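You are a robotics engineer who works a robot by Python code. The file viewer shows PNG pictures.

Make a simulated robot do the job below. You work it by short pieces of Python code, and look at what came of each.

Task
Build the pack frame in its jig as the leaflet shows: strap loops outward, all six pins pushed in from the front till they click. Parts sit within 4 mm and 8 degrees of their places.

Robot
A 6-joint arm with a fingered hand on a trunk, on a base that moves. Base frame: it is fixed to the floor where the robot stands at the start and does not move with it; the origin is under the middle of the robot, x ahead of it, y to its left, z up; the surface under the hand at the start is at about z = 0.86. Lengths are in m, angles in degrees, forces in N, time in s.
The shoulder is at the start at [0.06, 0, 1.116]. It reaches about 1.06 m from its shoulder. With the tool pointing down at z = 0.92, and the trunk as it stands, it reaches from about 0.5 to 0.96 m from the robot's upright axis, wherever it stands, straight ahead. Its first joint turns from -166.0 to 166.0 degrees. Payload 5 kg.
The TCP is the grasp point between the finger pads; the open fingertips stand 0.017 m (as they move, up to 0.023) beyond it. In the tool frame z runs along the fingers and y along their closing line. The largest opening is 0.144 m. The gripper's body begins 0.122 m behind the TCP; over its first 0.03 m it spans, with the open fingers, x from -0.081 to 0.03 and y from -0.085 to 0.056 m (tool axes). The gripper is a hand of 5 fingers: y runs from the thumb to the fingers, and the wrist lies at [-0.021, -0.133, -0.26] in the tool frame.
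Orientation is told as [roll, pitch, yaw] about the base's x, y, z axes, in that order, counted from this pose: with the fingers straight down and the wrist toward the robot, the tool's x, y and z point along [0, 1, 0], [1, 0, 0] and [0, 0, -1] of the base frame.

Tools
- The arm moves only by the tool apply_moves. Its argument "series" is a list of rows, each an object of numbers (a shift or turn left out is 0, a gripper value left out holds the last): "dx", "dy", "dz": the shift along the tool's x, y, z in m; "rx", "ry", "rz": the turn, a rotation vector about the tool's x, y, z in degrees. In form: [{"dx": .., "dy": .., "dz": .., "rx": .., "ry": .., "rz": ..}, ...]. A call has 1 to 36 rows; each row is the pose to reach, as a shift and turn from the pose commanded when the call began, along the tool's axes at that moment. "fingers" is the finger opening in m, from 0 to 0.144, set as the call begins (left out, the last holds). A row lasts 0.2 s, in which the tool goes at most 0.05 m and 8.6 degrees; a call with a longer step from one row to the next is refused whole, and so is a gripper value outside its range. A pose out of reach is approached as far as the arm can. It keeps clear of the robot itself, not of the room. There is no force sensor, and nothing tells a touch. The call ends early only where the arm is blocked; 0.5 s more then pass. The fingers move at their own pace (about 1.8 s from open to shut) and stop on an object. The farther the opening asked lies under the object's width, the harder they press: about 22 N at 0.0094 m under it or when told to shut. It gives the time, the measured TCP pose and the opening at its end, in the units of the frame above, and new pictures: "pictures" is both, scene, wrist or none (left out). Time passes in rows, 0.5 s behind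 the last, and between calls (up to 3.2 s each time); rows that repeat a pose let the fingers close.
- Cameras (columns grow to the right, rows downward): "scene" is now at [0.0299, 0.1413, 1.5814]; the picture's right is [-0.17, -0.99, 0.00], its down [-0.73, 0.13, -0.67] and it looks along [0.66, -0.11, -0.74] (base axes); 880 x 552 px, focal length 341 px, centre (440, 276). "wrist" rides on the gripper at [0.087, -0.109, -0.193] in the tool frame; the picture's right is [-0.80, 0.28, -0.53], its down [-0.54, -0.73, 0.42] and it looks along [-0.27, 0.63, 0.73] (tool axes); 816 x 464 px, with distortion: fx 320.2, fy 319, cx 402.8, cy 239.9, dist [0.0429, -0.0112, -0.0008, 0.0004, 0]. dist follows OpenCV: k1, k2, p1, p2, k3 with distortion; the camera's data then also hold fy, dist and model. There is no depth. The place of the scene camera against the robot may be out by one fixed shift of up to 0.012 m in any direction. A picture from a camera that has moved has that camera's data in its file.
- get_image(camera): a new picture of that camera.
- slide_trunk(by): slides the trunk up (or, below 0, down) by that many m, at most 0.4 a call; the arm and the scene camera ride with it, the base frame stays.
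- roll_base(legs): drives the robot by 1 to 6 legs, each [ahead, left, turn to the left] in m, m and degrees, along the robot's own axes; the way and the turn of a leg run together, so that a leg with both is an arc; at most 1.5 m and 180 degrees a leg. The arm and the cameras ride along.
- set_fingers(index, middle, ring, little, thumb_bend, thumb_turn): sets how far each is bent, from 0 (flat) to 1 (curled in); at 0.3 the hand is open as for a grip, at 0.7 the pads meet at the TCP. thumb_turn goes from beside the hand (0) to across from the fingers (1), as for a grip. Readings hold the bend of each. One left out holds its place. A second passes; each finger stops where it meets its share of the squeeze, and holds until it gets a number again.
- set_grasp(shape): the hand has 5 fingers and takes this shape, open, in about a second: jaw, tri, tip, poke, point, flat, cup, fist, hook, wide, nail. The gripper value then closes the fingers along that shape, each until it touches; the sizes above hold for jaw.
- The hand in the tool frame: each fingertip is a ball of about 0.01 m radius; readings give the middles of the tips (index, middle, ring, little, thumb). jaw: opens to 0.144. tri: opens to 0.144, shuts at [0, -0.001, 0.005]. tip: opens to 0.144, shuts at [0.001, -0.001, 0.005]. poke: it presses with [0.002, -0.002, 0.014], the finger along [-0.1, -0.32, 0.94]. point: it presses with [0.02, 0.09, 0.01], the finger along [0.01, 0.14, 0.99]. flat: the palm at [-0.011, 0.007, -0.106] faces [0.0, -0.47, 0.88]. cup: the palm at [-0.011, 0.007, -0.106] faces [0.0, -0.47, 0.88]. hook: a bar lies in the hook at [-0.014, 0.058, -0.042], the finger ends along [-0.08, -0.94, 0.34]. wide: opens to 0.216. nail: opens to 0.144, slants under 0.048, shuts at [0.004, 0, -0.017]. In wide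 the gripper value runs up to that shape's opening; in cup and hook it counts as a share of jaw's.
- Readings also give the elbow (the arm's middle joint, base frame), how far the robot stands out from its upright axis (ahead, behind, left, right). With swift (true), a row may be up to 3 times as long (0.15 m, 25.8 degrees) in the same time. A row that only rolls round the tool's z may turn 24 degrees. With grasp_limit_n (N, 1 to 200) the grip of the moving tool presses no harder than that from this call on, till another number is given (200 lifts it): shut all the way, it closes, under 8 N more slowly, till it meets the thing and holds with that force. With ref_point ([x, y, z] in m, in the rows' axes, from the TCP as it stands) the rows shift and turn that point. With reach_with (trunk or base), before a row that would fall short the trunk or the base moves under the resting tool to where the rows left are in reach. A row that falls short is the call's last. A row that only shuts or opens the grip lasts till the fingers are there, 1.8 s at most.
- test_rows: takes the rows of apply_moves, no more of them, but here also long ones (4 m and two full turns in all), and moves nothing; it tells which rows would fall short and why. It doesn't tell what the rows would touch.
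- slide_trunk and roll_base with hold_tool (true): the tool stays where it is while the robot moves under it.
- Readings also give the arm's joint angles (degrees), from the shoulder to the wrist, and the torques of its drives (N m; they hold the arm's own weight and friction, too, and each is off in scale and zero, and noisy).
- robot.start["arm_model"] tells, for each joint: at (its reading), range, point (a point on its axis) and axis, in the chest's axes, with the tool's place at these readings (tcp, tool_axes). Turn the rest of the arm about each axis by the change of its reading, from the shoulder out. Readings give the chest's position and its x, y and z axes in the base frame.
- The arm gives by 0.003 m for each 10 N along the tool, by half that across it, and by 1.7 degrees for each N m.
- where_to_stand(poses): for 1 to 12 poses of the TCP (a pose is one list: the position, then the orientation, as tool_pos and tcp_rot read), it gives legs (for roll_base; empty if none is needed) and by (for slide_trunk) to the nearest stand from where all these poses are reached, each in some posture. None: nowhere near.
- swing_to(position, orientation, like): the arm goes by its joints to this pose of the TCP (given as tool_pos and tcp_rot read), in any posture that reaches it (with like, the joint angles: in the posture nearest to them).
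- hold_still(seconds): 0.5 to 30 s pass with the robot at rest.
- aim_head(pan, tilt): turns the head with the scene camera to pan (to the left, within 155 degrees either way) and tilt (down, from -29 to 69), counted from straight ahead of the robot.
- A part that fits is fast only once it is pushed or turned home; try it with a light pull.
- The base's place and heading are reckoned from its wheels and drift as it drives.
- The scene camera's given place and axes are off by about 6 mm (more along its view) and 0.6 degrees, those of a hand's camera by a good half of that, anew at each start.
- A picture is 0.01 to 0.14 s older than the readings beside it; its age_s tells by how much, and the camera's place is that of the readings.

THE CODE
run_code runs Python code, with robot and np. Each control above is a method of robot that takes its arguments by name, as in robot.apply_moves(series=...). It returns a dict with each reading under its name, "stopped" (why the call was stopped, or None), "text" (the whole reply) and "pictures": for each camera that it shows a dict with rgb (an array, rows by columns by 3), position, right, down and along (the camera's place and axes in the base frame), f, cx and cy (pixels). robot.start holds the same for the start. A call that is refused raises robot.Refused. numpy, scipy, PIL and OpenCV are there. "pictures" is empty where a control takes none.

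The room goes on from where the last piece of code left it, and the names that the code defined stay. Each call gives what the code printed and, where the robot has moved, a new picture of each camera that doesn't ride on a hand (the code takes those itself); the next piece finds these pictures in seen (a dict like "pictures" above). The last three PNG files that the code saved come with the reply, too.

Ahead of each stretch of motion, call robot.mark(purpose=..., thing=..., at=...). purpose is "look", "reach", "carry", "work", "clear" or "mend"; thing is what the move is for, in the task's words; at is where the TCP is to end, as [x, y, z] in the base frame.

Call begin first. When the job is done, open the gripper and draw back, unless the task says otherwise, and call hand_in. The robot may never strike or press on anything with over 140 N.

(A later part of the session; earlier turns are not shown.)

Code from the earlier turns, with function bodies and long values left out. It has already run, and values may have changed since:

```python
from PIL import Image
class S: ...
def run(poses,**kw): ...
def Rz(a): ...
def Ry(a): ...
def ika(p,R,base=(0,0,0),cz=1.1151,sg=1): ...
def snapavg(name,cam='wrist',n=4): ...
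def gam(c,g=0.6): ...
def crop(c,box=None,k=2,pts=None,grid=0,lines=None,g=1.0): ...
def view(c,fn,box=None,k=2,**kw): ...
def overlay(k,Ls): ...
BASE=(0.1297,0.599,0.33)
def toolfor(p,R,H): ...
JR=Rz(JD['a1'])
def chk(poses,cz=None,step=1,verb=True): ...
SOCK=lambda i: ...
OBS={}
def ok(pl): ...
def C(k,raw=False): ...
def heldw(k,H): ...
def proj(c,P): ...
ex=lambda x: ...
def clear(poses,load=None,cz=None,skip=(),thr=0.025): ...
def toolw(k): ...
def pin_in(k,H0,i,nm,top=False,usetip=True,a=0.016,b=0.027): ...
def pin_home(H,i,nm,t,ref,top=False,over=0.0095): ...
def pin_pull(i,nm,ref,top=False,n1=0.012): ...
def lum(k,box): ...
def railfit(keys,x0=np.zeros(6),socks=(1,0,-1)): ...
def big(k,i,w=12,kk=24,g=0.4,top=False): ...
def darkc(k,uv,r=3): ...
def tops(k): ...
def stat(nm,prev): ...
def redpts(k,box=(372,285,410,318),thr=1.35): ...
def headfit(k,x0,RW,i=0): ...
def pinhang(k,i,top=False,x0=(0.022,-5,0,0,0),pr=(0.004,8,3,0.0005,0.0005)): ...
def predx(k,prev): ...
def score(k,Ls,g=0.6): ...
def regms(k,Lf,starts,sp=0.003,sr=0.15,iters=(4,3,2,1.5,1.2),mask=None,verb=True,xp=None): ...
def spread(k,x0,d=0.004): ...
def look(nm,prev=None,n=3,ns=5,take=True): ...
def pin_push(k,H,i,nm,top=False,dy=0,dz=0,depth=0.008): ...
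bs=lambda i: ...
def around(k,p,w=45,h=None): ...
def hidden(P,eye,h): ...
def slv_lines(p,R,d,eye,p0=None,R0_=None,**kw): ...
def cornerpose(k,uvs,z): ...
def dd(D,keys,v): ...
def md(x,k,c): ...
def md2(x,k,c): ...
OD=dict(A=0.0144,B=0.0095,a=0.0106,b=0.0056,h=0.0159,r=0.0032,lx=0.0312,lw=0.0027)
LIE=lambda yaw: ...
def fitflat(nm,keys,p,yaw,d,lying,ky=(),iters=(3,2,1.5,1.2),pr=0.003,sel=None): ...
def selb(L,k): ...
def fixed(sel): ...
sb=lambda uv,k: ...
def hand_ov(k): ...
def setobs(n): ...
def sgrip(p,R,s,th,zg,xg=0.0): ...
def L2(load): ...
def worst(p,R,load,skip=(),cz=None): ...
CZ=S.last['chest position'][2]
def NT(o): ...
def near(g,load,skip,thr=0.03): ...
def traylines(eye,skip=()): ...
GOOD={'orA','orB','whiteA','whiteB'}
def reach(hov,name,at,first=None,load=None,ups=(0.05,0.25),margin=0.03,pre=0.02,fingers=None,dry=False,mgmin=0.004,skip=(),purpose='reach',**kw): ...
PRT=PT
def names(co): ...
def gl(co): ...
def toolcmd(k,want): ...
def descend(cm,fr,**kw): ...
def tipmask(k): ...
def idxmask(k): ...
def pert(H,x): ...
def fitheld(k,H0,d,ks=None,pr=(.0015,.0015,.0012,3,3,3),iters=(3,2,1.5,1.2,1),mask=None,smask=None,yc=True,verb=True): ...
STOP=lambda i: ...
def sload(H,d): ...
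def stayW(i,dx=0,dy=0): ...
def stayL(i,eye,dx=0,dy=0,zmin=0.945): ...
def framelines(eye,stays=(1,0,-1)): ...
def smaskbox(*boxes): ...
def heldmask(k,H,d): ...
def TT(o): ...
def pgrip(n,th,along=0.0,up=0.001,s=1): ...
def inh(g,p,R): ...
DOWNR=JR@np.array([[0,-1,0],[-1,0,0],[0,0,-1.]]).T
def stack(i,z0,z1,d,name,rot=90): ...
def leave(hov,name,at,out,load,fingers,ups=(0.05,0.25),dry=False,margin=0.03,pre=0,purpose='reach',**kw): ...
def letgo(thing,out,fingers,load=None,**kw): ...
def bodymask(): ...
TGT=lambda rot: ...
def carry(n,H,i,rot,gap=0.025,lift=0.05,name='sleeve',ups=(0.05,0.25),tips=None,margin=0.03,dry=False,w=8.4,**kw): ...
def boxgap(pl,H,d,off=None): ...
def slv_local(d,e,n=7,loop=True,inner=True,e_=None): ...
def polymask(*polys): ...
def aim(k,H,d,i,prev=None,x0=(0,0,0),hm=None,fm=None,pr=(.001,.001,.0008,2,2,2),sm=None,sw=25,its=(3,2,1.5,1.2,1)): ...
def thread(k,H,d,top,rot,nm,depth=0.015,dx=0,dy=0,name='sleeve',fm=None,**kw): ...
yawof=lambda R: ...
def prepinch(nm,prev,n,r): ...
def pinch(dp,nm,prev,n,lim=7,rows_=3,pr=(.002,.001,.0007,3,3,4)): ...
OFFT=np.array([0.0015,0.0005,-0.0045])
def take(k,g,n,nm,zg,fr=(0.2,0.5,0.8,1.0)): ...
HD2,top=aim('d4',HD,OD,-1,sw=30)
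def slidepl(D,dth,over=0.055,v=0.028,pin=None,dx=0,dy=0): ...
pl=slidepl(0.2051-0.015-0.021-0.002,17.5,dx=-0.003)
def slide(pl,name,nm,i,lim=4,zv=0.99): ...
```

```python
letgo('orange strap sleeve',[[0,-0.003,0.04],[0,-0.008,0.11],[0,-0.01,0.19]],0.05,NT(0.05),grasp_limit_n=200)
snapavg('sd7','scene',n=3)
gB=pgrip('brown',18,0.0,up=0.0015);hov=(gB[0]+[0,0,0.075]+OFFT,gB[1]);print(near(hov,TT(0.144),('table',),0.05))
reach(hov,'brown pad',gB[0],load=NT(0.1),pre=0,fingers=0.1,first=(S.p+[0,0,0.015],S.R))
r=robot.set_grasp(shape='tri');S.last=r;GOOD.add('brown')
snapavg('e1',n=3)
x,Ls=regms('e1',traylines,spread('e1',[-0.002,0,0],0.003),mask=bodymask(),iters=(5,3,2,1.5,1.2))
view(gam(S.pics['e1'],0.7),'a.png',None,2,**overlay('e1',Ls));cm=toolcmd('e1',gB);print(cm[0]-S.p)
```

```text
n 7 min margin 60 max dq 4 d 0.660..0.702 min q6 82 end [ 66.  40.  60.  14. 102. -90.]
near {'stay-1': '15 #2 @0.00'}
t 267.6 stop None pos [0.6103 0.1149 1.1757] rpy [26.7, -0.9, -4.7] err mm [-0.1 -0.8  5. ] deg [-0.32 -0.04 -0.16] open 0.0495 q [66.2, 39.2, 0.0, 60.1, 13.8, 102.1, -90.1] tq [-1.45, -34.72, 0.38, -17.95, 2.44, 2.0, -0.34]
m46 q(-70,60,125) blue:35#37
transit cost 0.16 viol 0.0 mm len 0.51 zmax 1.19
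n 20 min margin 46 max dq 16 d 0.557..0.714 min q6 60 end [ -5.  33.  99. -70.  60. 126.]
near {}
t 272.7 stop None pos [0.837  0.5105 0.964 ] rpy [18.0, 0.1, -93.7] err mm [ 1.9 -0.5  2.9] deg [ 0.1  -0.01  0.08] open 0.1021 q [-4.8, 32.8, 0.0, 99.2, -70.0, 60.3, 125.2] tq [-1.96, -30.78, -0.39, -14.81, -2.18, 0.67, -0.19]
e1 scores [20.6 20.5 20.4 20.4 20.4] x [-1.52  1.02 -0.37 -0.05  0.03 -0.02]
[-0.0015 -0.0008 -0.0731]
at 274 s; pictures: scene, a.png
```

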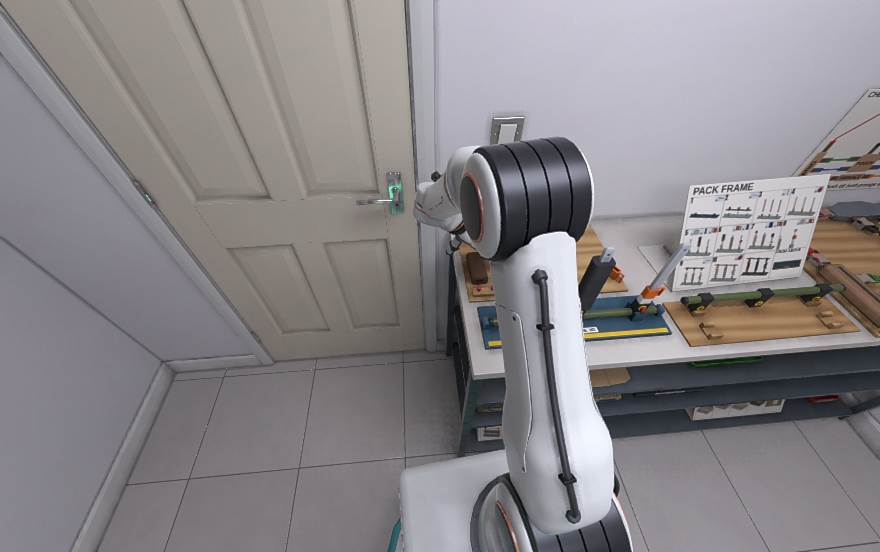

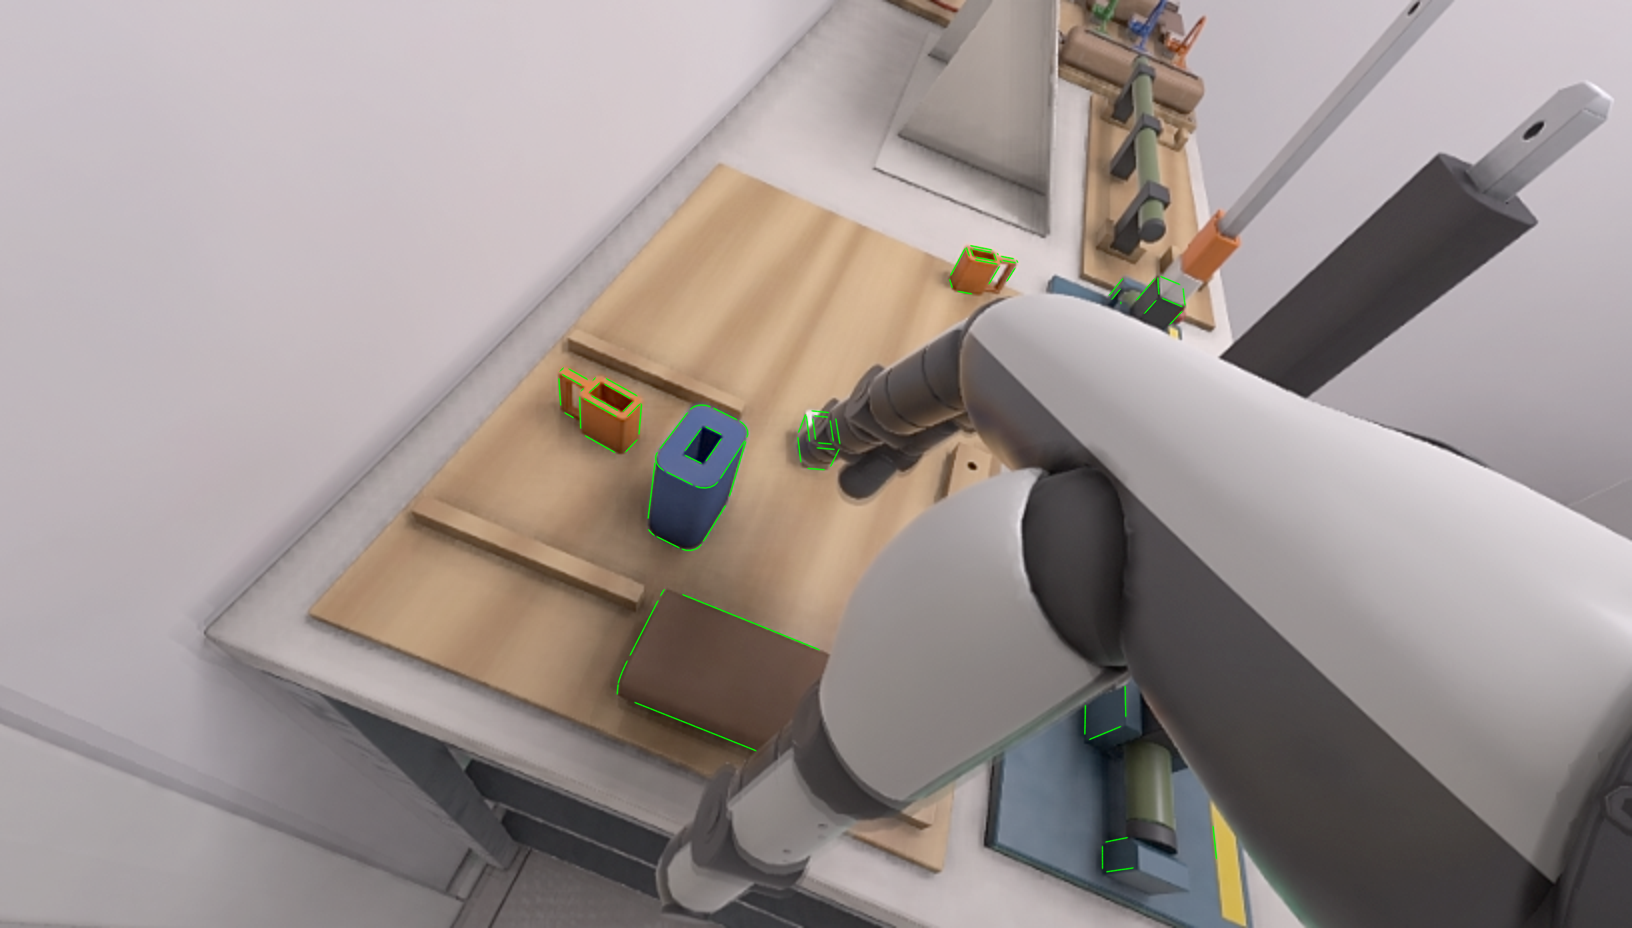

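```python
r=descend(cm,[0.08,0.24,0.44,0.63,0.8,0.93,1.0],fingers=0.066)
Hh=prepinch('e2','e1','brown',r);ft=np.array(r['fingertips']);tp=np.round((ft[[0,1,4]]-Hh[0])@Hh[1]*1e3,1);print('tips in pad',tp)
oy=(tp[0,0]+tp[1,0])/4+tp[2,0]/2;oz=tp[:,1].mean()-1
assert abs(oy)<6 and abs(oz)<4
p1_=S.p-PRT['brown'][1]@[oy*0.0007,oz*0.0007,0]
r=run([(p1_,S.R)]*3,fingers=0.0,grasp_limit_n=18);print(r['opening'],r['fingertips']);ft=np.array(r['fingertips'])
HB=(Hh[0]*[1,0,1]+[0,(ft[0,1]+ft[1,1])/4+ft[4,1]/2+0.0003,0],Hh[1]);DB=PRT['brown'][2]
pl=carry('brown',HB,1,DOWNR,tips=TT(0.047),dry=True,gap=0.02,w=7.5);print(boxgap(pl,HB,DB)[-30:])
```

```text
t 275.7 stop None pos [0.8364 0.5085 0.8904] rpy [18.2, -0.1, -93.9] err mm [ 2.8 -1.7  2.4] deg [-0.16 -0.28 -0.13] open 0.0662 q [-4.6, 40.3, 0.0, 99.3, -74.0, 55.1, 135.1] tq [-0.89, -31.81, -0.63, -13.23, -1.97, 1.25, -0.22]
e2 scores [20.2 20.2 20.2 20.1 20.1] x [-3.28  1.29  0.78 -0.04  0.01  0.03]
pinch point in part [-0.6  4.4  5.6] world offset [ 5.6 -0.9  4.4]
tips in pad [[-44.5   5.   12.1]
 [-45.3  -2.4 -11.8]
 [ 43.4   3.7  -0.8]]
t 277.4 stop None pos [0.8348 0.5078 0.8898] rpy [17.9, 0.0, -93.7] err mm [ 1.2 -3.   2.5] deg [-0.04  0.01  0.07] open 0.0431 q [-4.6, 40.3, 0.0, 99.6, -74.1, 55.1, 135.3] tq [-0.74, -31.6, 0.44, -13.51, -2.01, 1.13, -0.31]
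0.0431 [[0.0122, 0.0296, 0.0057], [-0.0111, 0.0294, 0.0053], [-0.0344, -0.0085, -0.0858], [-0.0508, -0.0099, -0.0947], [0.0004, -0.0342, 0.0045]]
transit cost 0.12 viol 0.1 mm len 0.38 zmax 1.22
n 29 min margin 29 max dq 7 d 0.338..0.642 min q6 55 end [ 52. -13. 140.  53.  93. 127.]
near {'stay1': '5 #41 @1.00', 'pin0': '15 #42 @0.00', 'pin1': '20 #36 @0.00', 'holder': '12 #42 @0.00'}
[59. 56. 53. 51. 48. 46. 43. 41. 39. 37. 35. 34. 33. 32. 31. 30. 30. 30. 30. 30. 31. 31. 31. 32. 32. 32. 32. 32. 28. 20.]
at 277 s; pictures: scene, a.png
```

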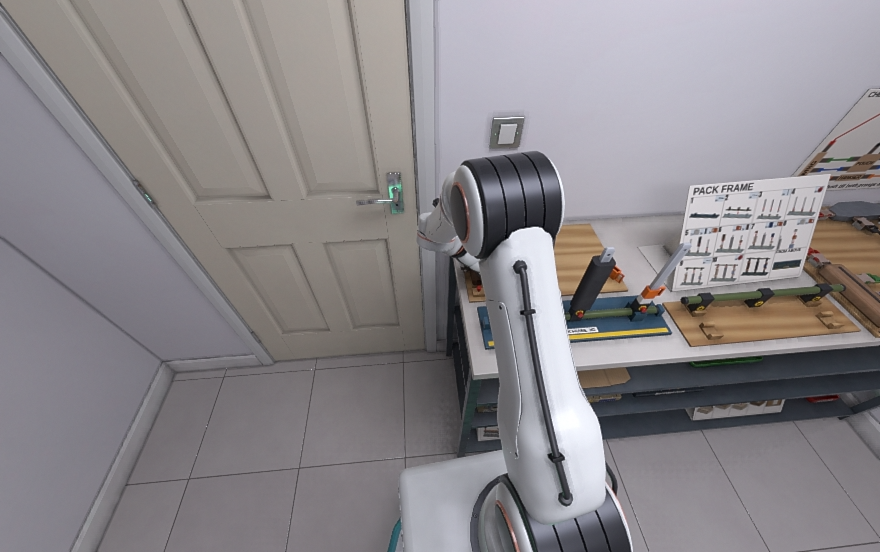

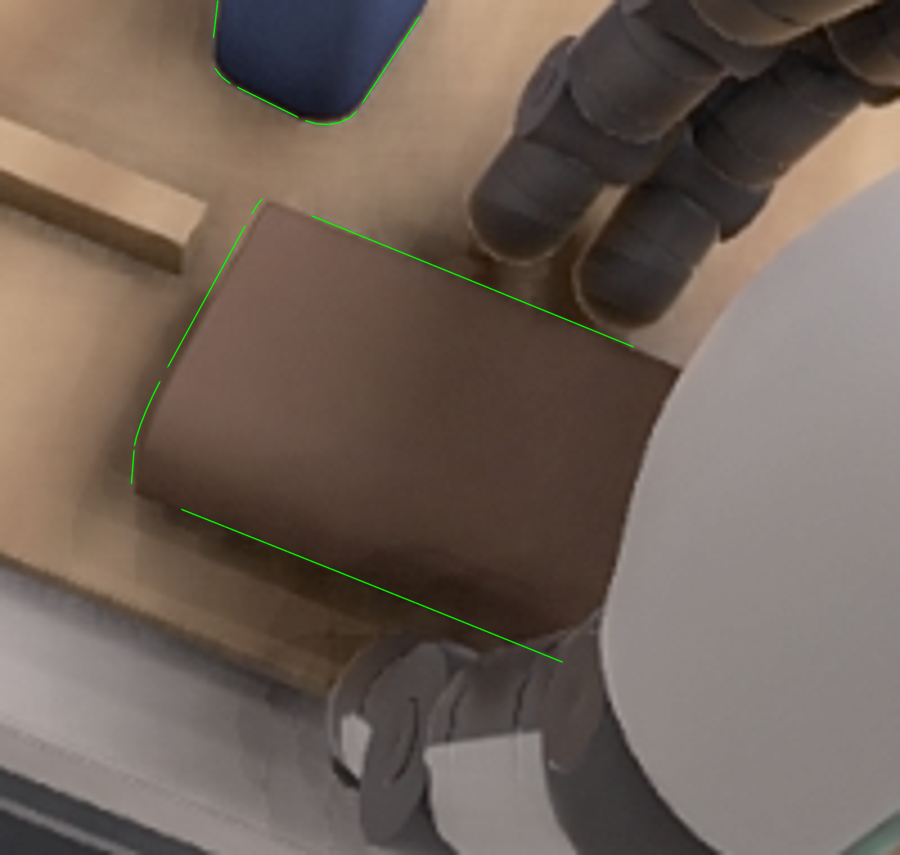

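```python
OFFU=np.array([0.0,-0.001,0.003])
r=carry('brown',HB,1,DOWNR,tips=TT(0.047),gap=0.02,w=7.5,name='brown pad')
snapavg('e4',n=3);snapavg('se4','scene',n=4)
HB2,top=aim('e4',HB,DB,1,pr=(.002,.001,.001,1.5,1.5,2),sw=50)
view(gam(S.pics['e4'],0.7),'b.png',None,2,**overlay('e4',framelines(C('e4')['position'])))
```

```text
transit cost 0.12 viol 0.2 mm len 0.38 zmax 1.22
n 29 min margin 29 max dq 6 d 0.337..0.638 min q6 55 end [ 52. -13. 140.  53.  93. 127.]
near {'stay1': '5 #41 @1.00', 'pin0': '15 #42 @0.00', 'pin1': '20 #36 @0.00', 'holder': '12 #42 @0.00'}
t 284.4 stop None pos [0.6294 0.4676 1.2136] rpy [-71.8, 0.2, 85.5] err mm [ 0.2 -1.8  3.3] deg [-0.19  0.07  0.05] open 0.042 q [53.0, -13.2, 0.0, 139.8, 52.0, 94.2, 127.5] tq [-1.49, -12.15, -0.21, -14.42, 2.56, 3.58, -0.04]
[[0.0122, 0.0296, 0.0055], [-0.0111, 0.0294, 0.0053], [-0.0355, -0.0067, -0.0918], [-0.0525, -0.0082, -0.1001], [0.0004, -0.0342, 0.0045]]
e4 scores [18.2 18.2 18.1 18.   5.7] x [ 0.9   0.98 -0.71  0.09 -0.05  0.03]
n 47 / 47 inl 0.94 med 0.14  x [-0.0008  0.001  -0.0005  0.1597 -0.151  -0.4872]  sd [0.0002 0.0004 0.0008 1.433  1.0527 0.6918]
n 127 / 162 inl 0.77 med 0.27  x [-0.0007 -0.0004]  sd [0.0005 0.0003]
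bottom vs tip (back,left,up) mm [ 0.3  0.2 20.9] axis [-0.003  0.012  1.   ] yaw -90.0
at 284 s; pictures: scene, a.png, b.png
```

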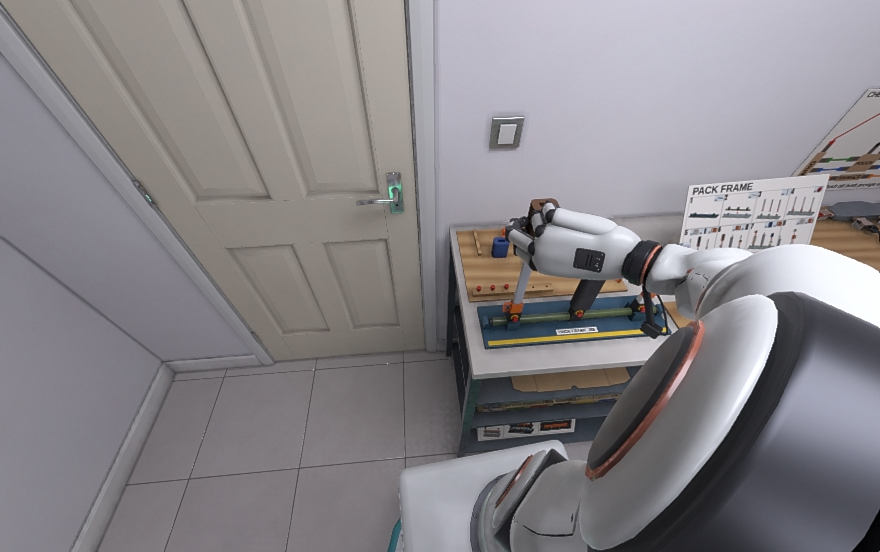

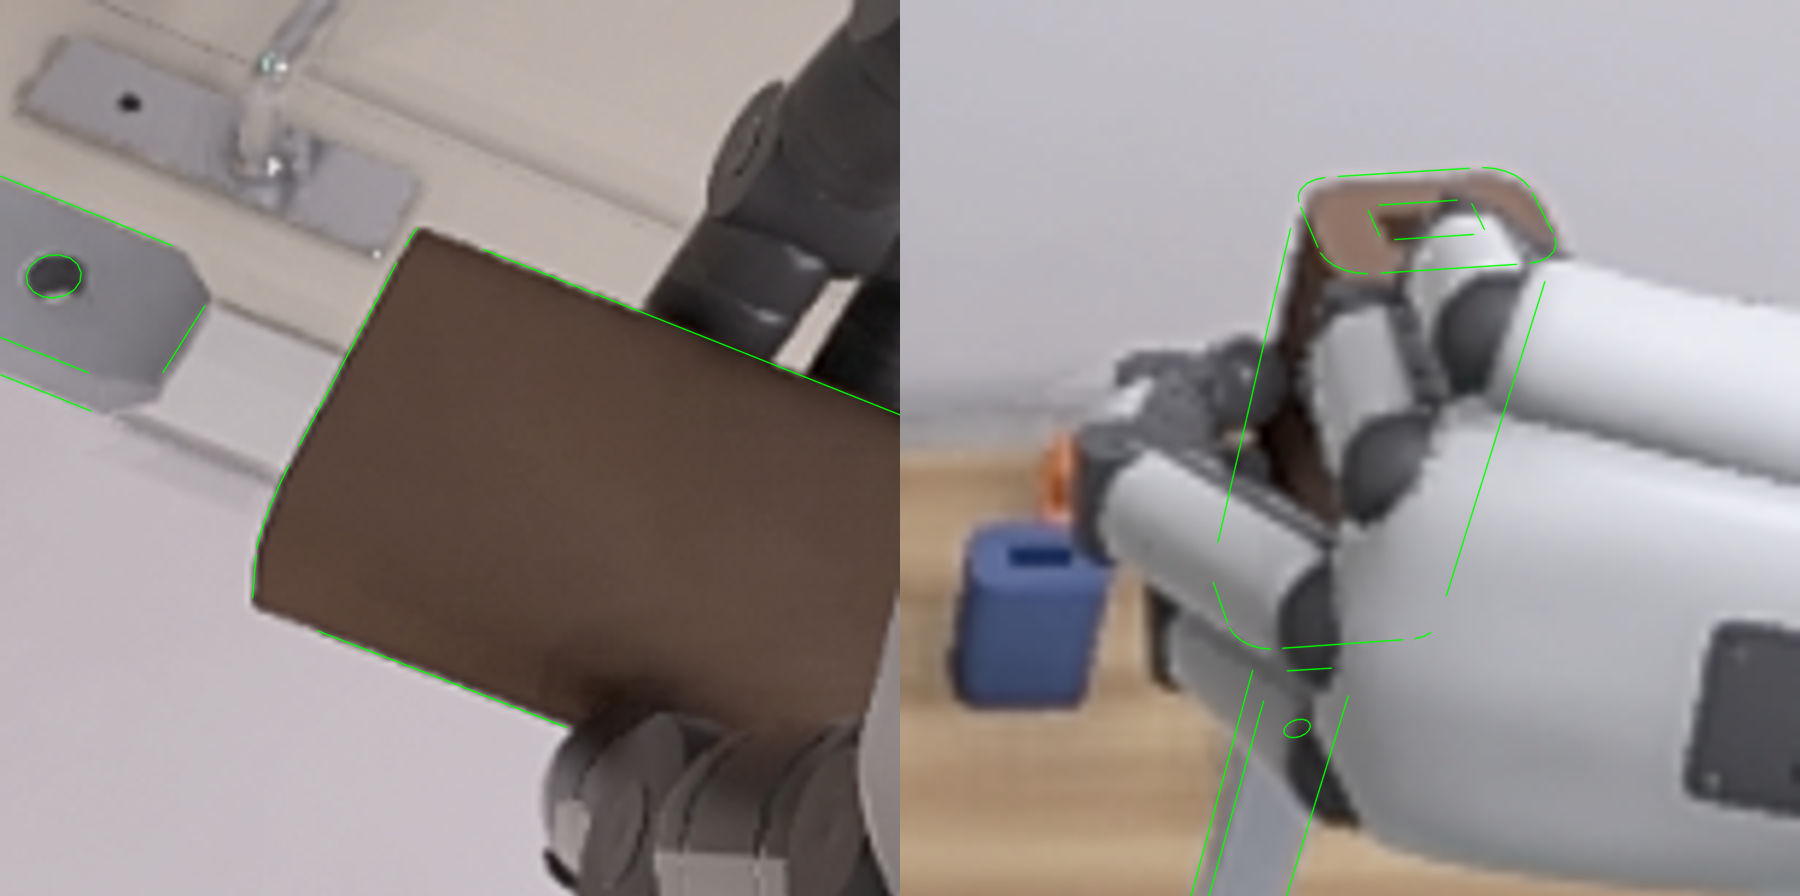

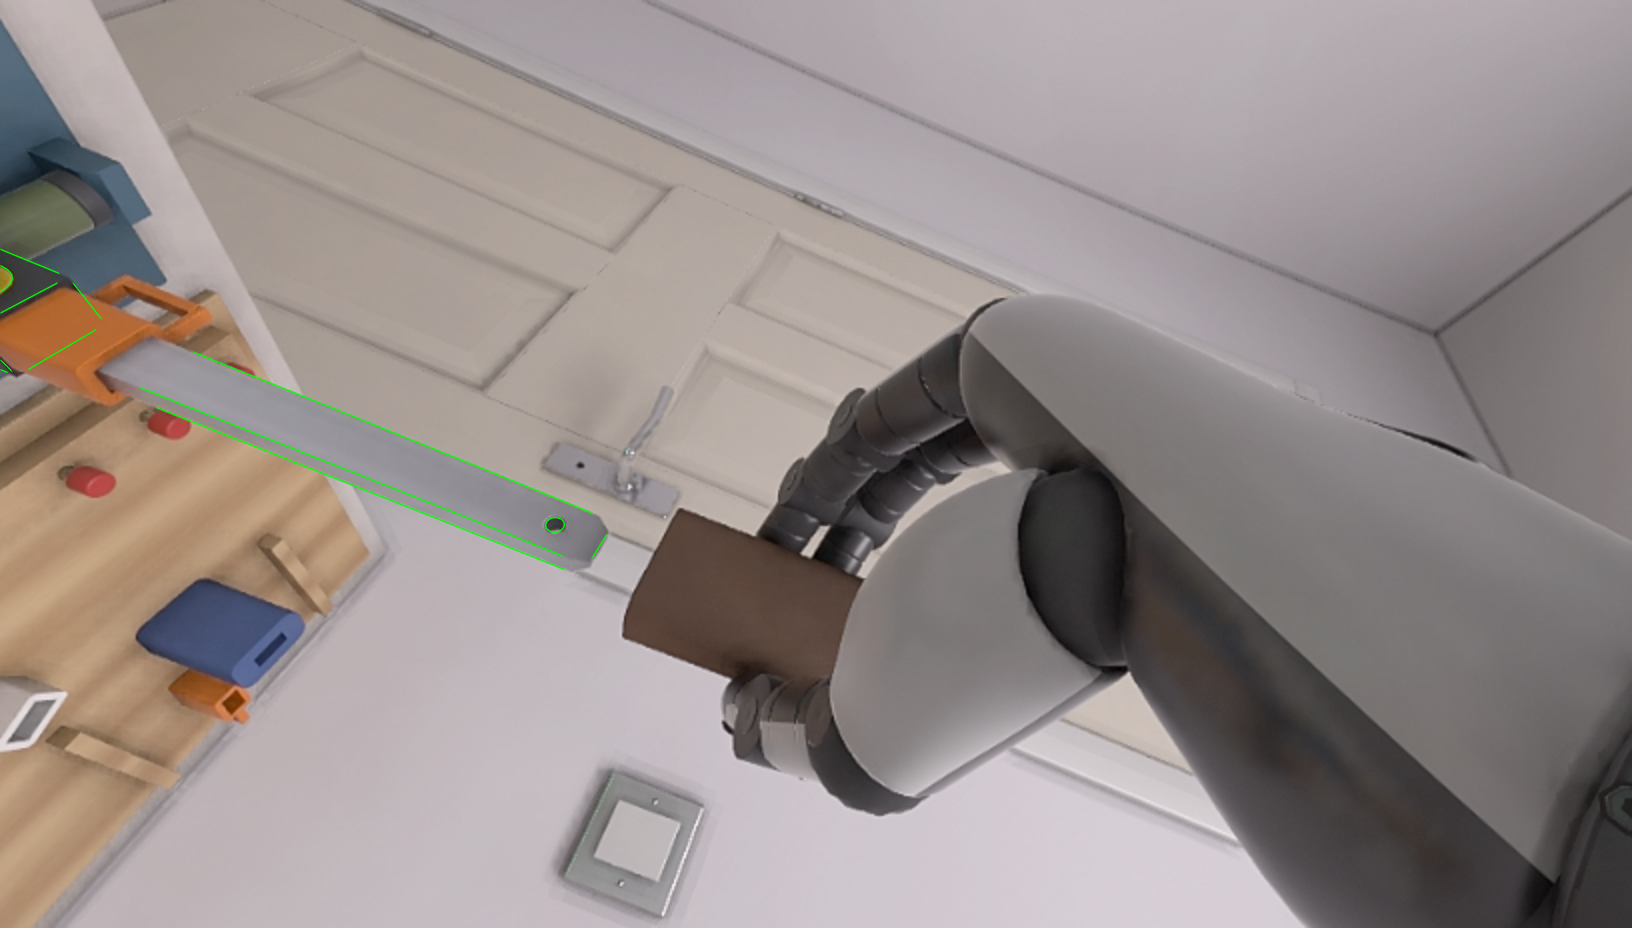

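```python
HB3=thread('e4',HB2,DB,top,DOWNR,'e5',depth=0.012,dx=0.0004,dy=0.0002,name='brown pad')
pl=slidepl(0.2051-0.011-0.032-0.002,0);chk(pl);clear(pl,None,thr=0.03);print(ok(pl))
```

```text
t 285.9 stop None pos [0.6323 0.4668 1.1828] rpy [-71.6, -0.4, 85.1] err mm [ 2.8 -1.8  5.4] deg [-0.3   0.08 -0.36] open 0.0425 q [52.7, -9.5, 0.0, 141.8, 54.3, 92.6, 123.2] tq [-1.68, -12.53, -0.18, -14.03, 2.32, 3.5, -0.03]
n 45 / 46 inl 0.89 med 0.11  x [ 0.0001 -0.     -0.0001  0.0934  0.6137 -0.558 ]  sd [0.0002 0.0005 0.0009 2.6833 1.2494 0.9318]
slip mm [ 0.1 -0.  -0.1] deg [ 0.1  0.6 -0.6] [[0.0129, 0.0294, 0.0048], [0.0004, -0.0342, 0.0045]] Fz -0.5
n 10 min margin 11 max dq 5 d 0.311..0.326 min q6 90 end [ 53.  19. 144.  63.  90.  93.]
near {}
True
at 286 s; pictures: scene, a.png
```

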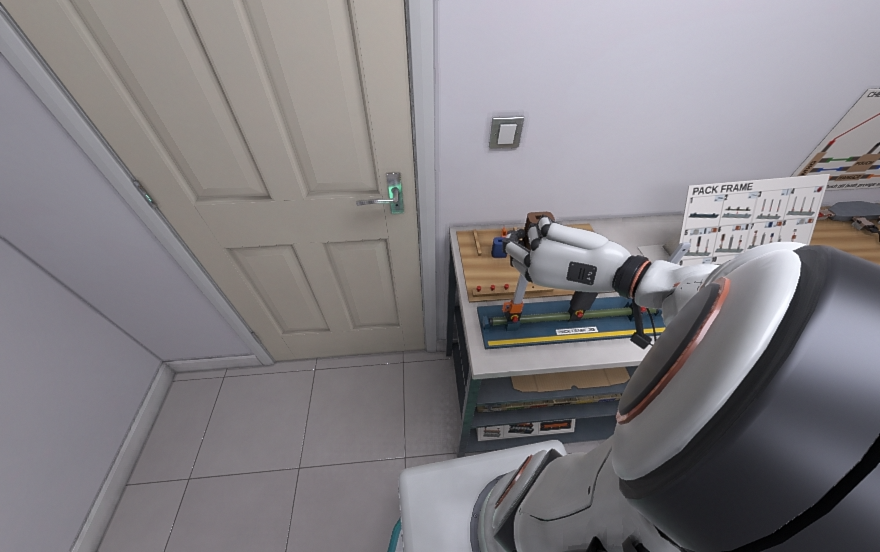

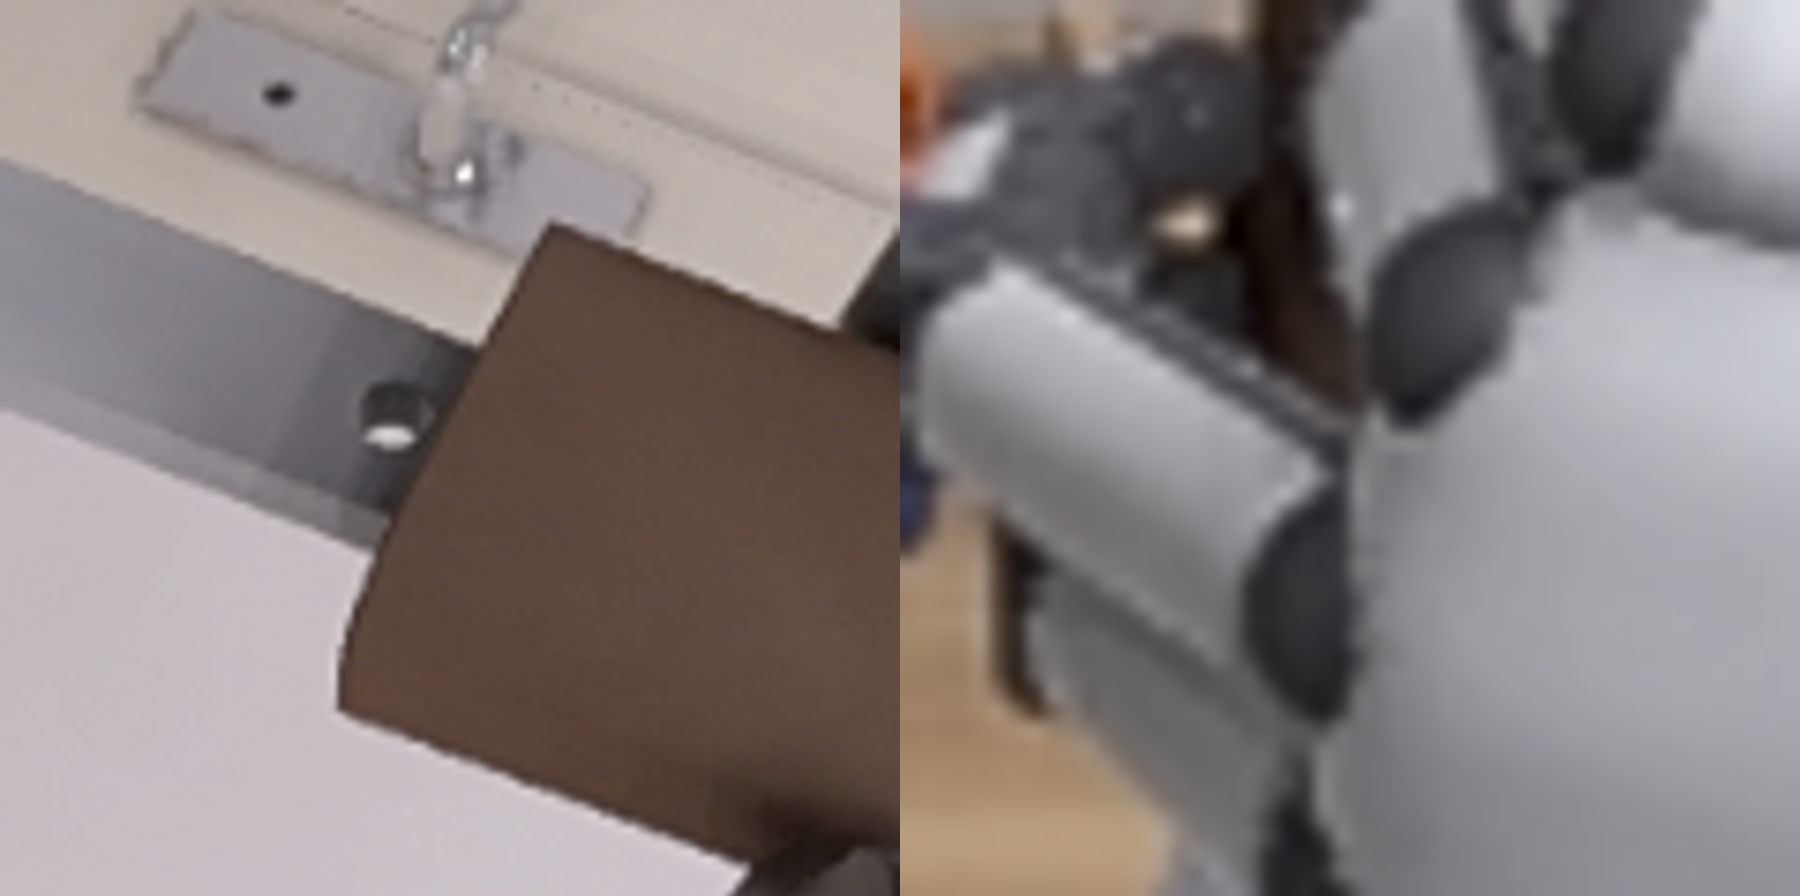

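```python
slide(pl,'brown pad','e6',1,lim=10,zv=1.02)
view(gam(S.pics['e6'],0.6),'b.png',(150,130,450,400),3.3)
stack(1,0.9664,0.9664+2*DB['h'],DB,'L2');PRT.pop('brown')
p,R,d=PRT['blue']
for th in(15,22,28,33):
    g=sgrip(p,R@Rz(90),-1,th,0.012);print('long',th,near(g,TT(0.064),('blue','table'),0.035))
    g=sgrip(p,R,1,th,0.012);print('thin',th,near(g,TT(0.046),('blue','table'),0.035))
for i,rot,s in((-1,90,1),(-1,0,1)):
    for th in(15,22,28):
        print(i,rot,s,th,' | '.join(near(sgrip(np.r_[SOCK(i)[:2],z],JR@Rz(rot),s,th,0.012),None,(),0.025) for z in(1.19,1.10,1.018)))
```

```text
near {}
t 288.5 stop None pos [0.6308 0.4659 1.0217] rpy [-71.5, -0.4, 85.1] err mm [ 1.3 -2.7  4.4] deg [-0.29  0.18 -0.36] open 0.0432 q [52.8, 17.6, 0.0, 144.0, 62.7, 89.5, 94.2] tq [-1.87, -18.5, -0.84, -7.42, 0.84, 3.64, 0.0]
[[0.0125, 0.0291, 0.0048], [-0.0002, -0.0348, 0.0037]]
long 15 m57 q(-67,63,115) whiteB:31#40 orC:31#36
thin 15 m44 q(49,29,-64) orC:7#40
long 22 m42 q(-73,55,130) whiteB:30#42 orC:32#36
thin 22 m55 q(53,36,-70) orC:6#40
long 28 m28 q(-81,51,144) whiteB:28#42 orC:33#36
thin 28 m65 q(55,43,-73) stay0:22#33 orC:6#40
long 33 m15 q(-89,48,156) whiteB:27#42 orC:33#36
thin 33 m67 q(56,48,-75) stay0:6#33 orC:6#40 M1:28#34
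-1 90 1 15 m73 q(12,91,-87)  | m80 q(19,79,-91) stay-1:24#6 | m76 q(25,71,-95) stay-1:-8#2
-1 90 1 22 m64 q(11,99,-88)  | m75 q(18,88,-91) stay-1:23#6 | m77 q(23,80,-95) stay-1:5#2
-1 90 1 28 m52 q(11,106,-88)  | m68 q(17,95,-91) stay-1:23#6 | m73 q(21,87,-95) stay-1:16#2
-1 0 1 15 m75 q(-42,50,58)  | m57 q(-47,38,72) stay-1:19#6 | m43 q(-59,28,90) stay-1:-4#2
-1 0 1 22 m60 q(-35,40,61)  | m42 q(-44,27,77) stay-1:19#6 | m28 q(-65,18,105) stay-1:9#2
-1 0 1 28 m47 q(-29,31,62)  | m28 q(-42,18,83) stay-1:20#6 | m17 q(-85,11,130) stay-1:19#6
at 288 s; pictures: scene, a.png, b.png
```

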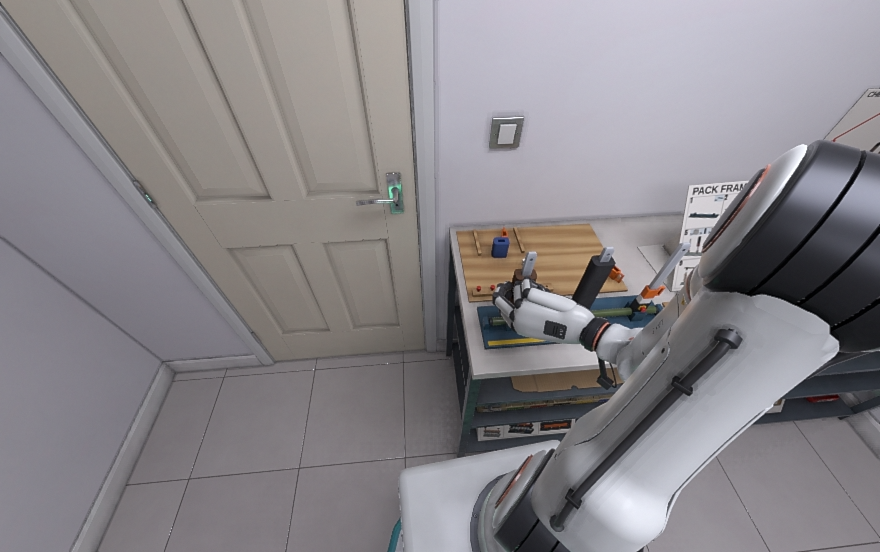

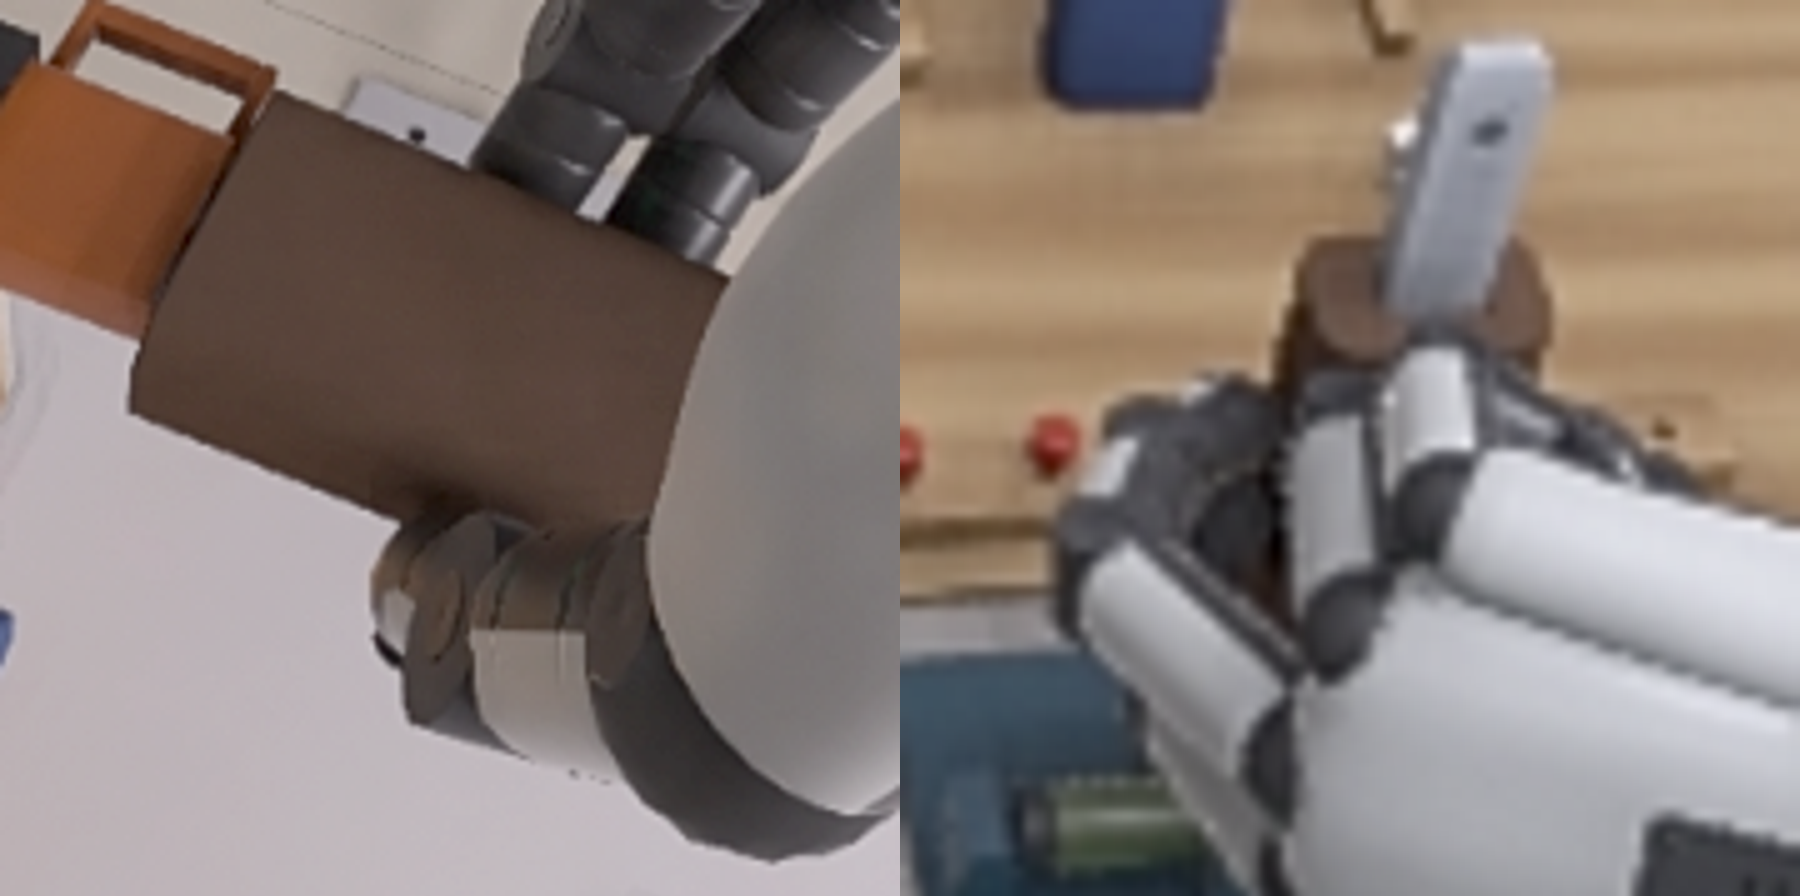

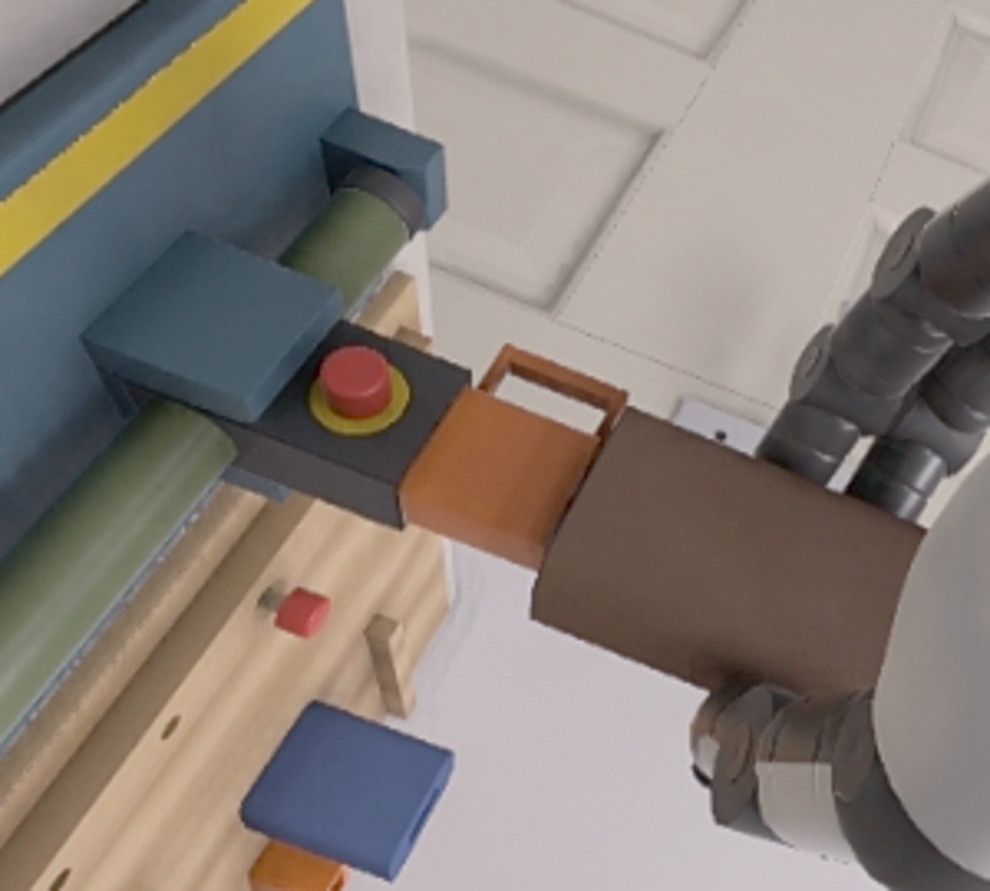

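```python
letgo('brown pad',[[0,-0.001,0.05],[0,-0.002,0.11],[-0.003,-0.002,0.16]],0.08,TT(0.08),grasp_limit_n=200)
gU=sgrip(PRT['blue'][0],PRT['blue'][1]@Rz(90),-1,23,0.012);hov=(gU[0]+[0,0,0.06]+OFFT,gU[1]);print(near(hov,NT(0.144),('table',),0.05))
reach(hov,'blue pad',gU[0],load=TT(0.1),pre=0,fingers=0.1)
r=robot.set_grasp(shape='tip');S.last=r
snapavg('f1',n=3)
x,Ls=regms('f1',traylines,spread('f1',[-0.002,0.001,0],0.003),mask=bodymask(),iters=(5,3,2,1.5,1.2))
view(gam(S.pics['f1'],0.7),'a.png',None,2,**overlay('f1',Ls));cm=toolcmd('f1',gU);print(cm[0]-S.p)
```

```text
n 6 min margin 12 max dq 8 d 0.312..0.327 min q6 90 end [ 53.  -9. 142.  54.  93. 122.]
near {}
t 291.4 stop None pos [0.6267 0.4641 1.1809] rpy [-71.5, -0.8, 85.3] err mm [ 0.2 -2.5  3.6] deg [ 0.11  0.15 -0.16] open 0.08 q [53.6, -9.0, 0.0, 141.5, 53.1, 93.8, 122.6] tq [-2.08, -11.95, -0.27, -14.18, 2.42, 3.68, 0.06]
m47 q(-71,58,125) 
transit cost 0.12 viol 0.1 mm len 0.38 zmax 1.18
n 24 min margin 38 max dq 7 d 0.346..0.632 min q6 58 end [  3.  40.  88. -71.  58. 125.]
near {}
t 297.6 stop None pos [0.8928 0.4197 0.9738] rpy [23.0, 0.0, -98.9] err mm [ 0.9 -3.8  3.1] deg [ 0.   -0.   -0.13] open 0.099 q [3.1, 39.0, 0.0, 88.6, -71.3, 58.2, 125.1] tq [-2.42, -33.33, 0.01, -15.56, -2.5, 0.38, -0.18]
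f1 scores [21.3 21.1 21.1 21.1 20.6] x [-2.52  0.2   0.28 -0.05  0.04  0.1 ]
[-0.0002  0.0019 -0.0586]
at 299 s; pictures: scene, a.png
```

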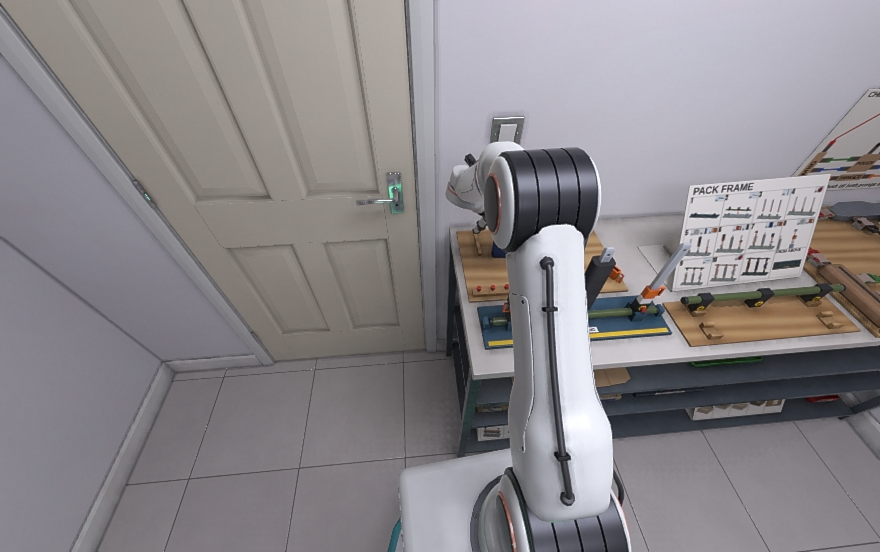

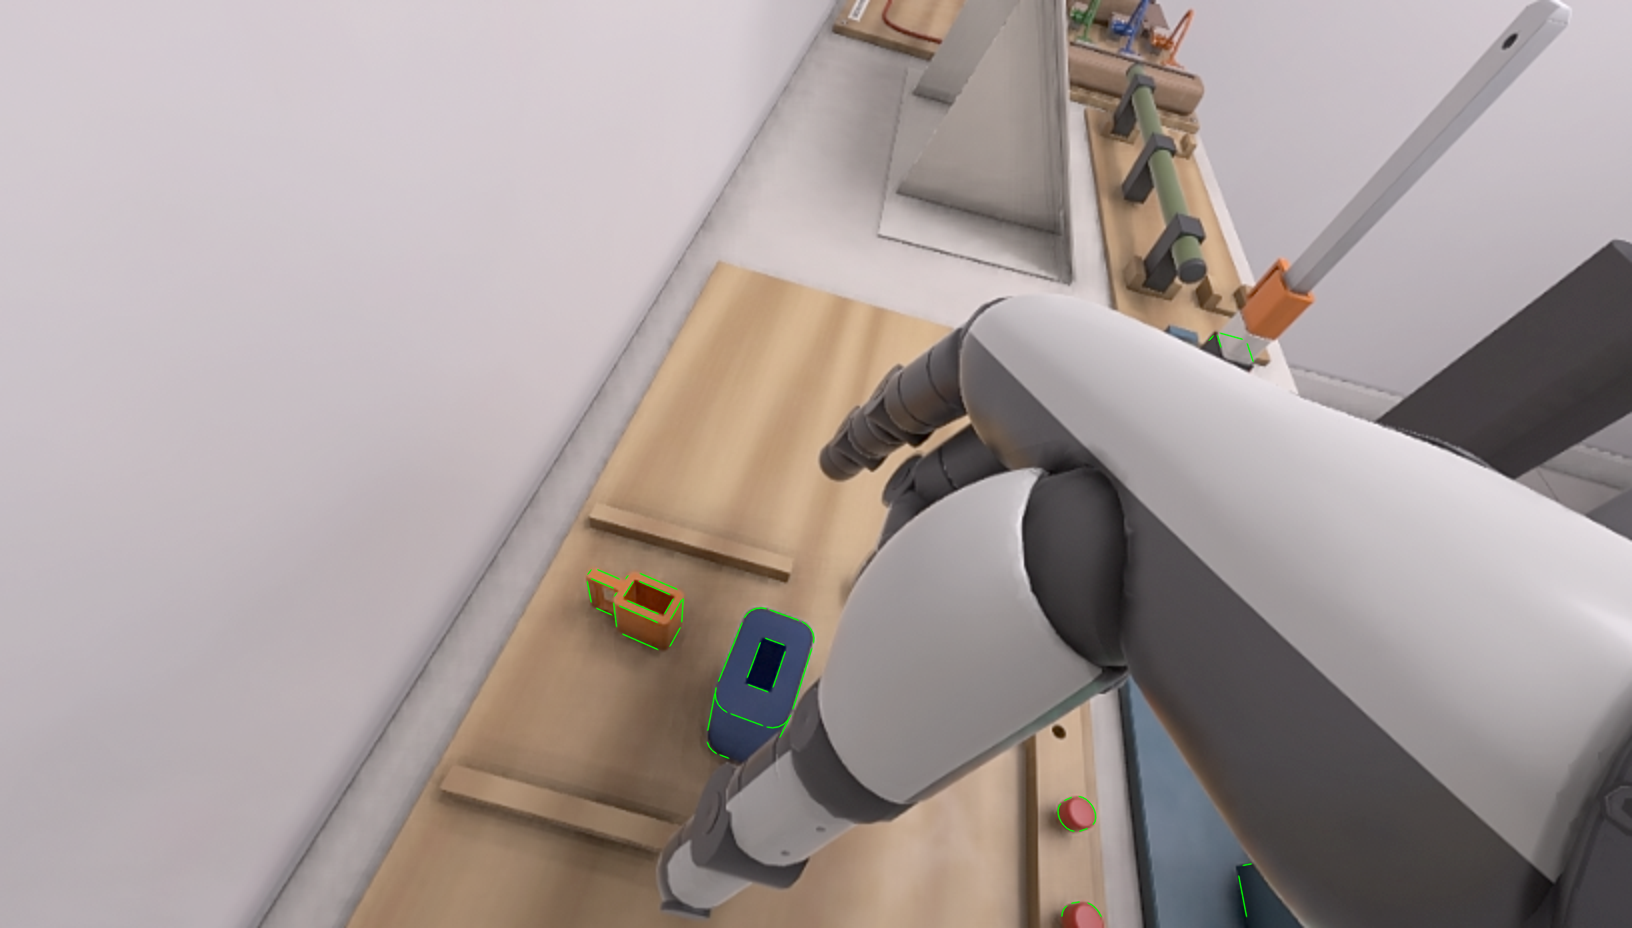

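```python
r=descend(cm,[0.1,0.3,0.55,0.78,0.93,1.0],fingers=0.064)
Hh=prepinch('f2','f1','blue',r);ft=np.array(r['fingertips']);off=toolw('f2')[1]@(ft[[0,4]].mean(0)-Hh[0])-[0,0,0.012];assert np.linalg.norm(off)<0.006
DU=PRT['blue'][2]
HU=pinch(-off*0.7 if np.linalg.norm(off)>0.0015 else [0,0,0],'f3','f2','blue',lim=12)
view(gam(S.pics['f3'],0.7),'a.png',(310,240,470,400),6,**overlay('f3',slv_lines(*heldw('f3',HU),DU,C('f3')['position'])))
```

```text
t 302.8 stop None pos [0.8911 0.4218 0.9157] rpy [23.0, 0.0, -98.9] err mm [-0.6 -3.6  3.6] deg [-0.04 -0.05 -0.01] open 0.0585 q [2.9, 44.3, 0.0, 89.1, -74.5, 54.7, 132.7] tq [-1.55, -34.16, -0.36, -14.28, -2.16, 0.84, -0.36]
f2 scores [21.4 21.3 21.2 21.2 21. ] x [-1.56  0.64  0.55 -0.1   0.04  0.05]
pinch point in part [ 1.4  2.6 12.5] world offset [-2.4  1.8 12.5]
t 303.9 stop None pos [0.893  0.4205 0.9154] rpy [23.0, 0.0, -98.9] err mm [-0.4 -3.7  3.7] deg [-0.04 -0.05 -0.01] open 0.046 q [3.0, 44.6, 0.0, 88.5, -74.3, 54.8, 132.3] tq [-1.98, -33.68, -0.04, -14.64, -2.24, 0.7, -0.18]
[[-0.0005  0.0329  0.0047]
 [ 0.0002 -0.0318  0.004 ]]
f3 scores [20.6 20.5 20.4 20.3 19.9] x [-3.25  0.63  0.74 -0.09  0.03 -0.03]
n 78 / 82 inl 0.94 med 0.15  x [-0.0002  0.0004 -0.0001 -0.1994 -0.084   0.1586]  sd [0.0003 0.0006 0.0006 0.8626 0.5009 0.7739]
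[-0.0054  0.0014  0.017 ] tilt [0.0017 0.0019 1.    ] pinch in part [ 0.9  0.2 13.7]
at 304 s; pictures: scene, a.png
```

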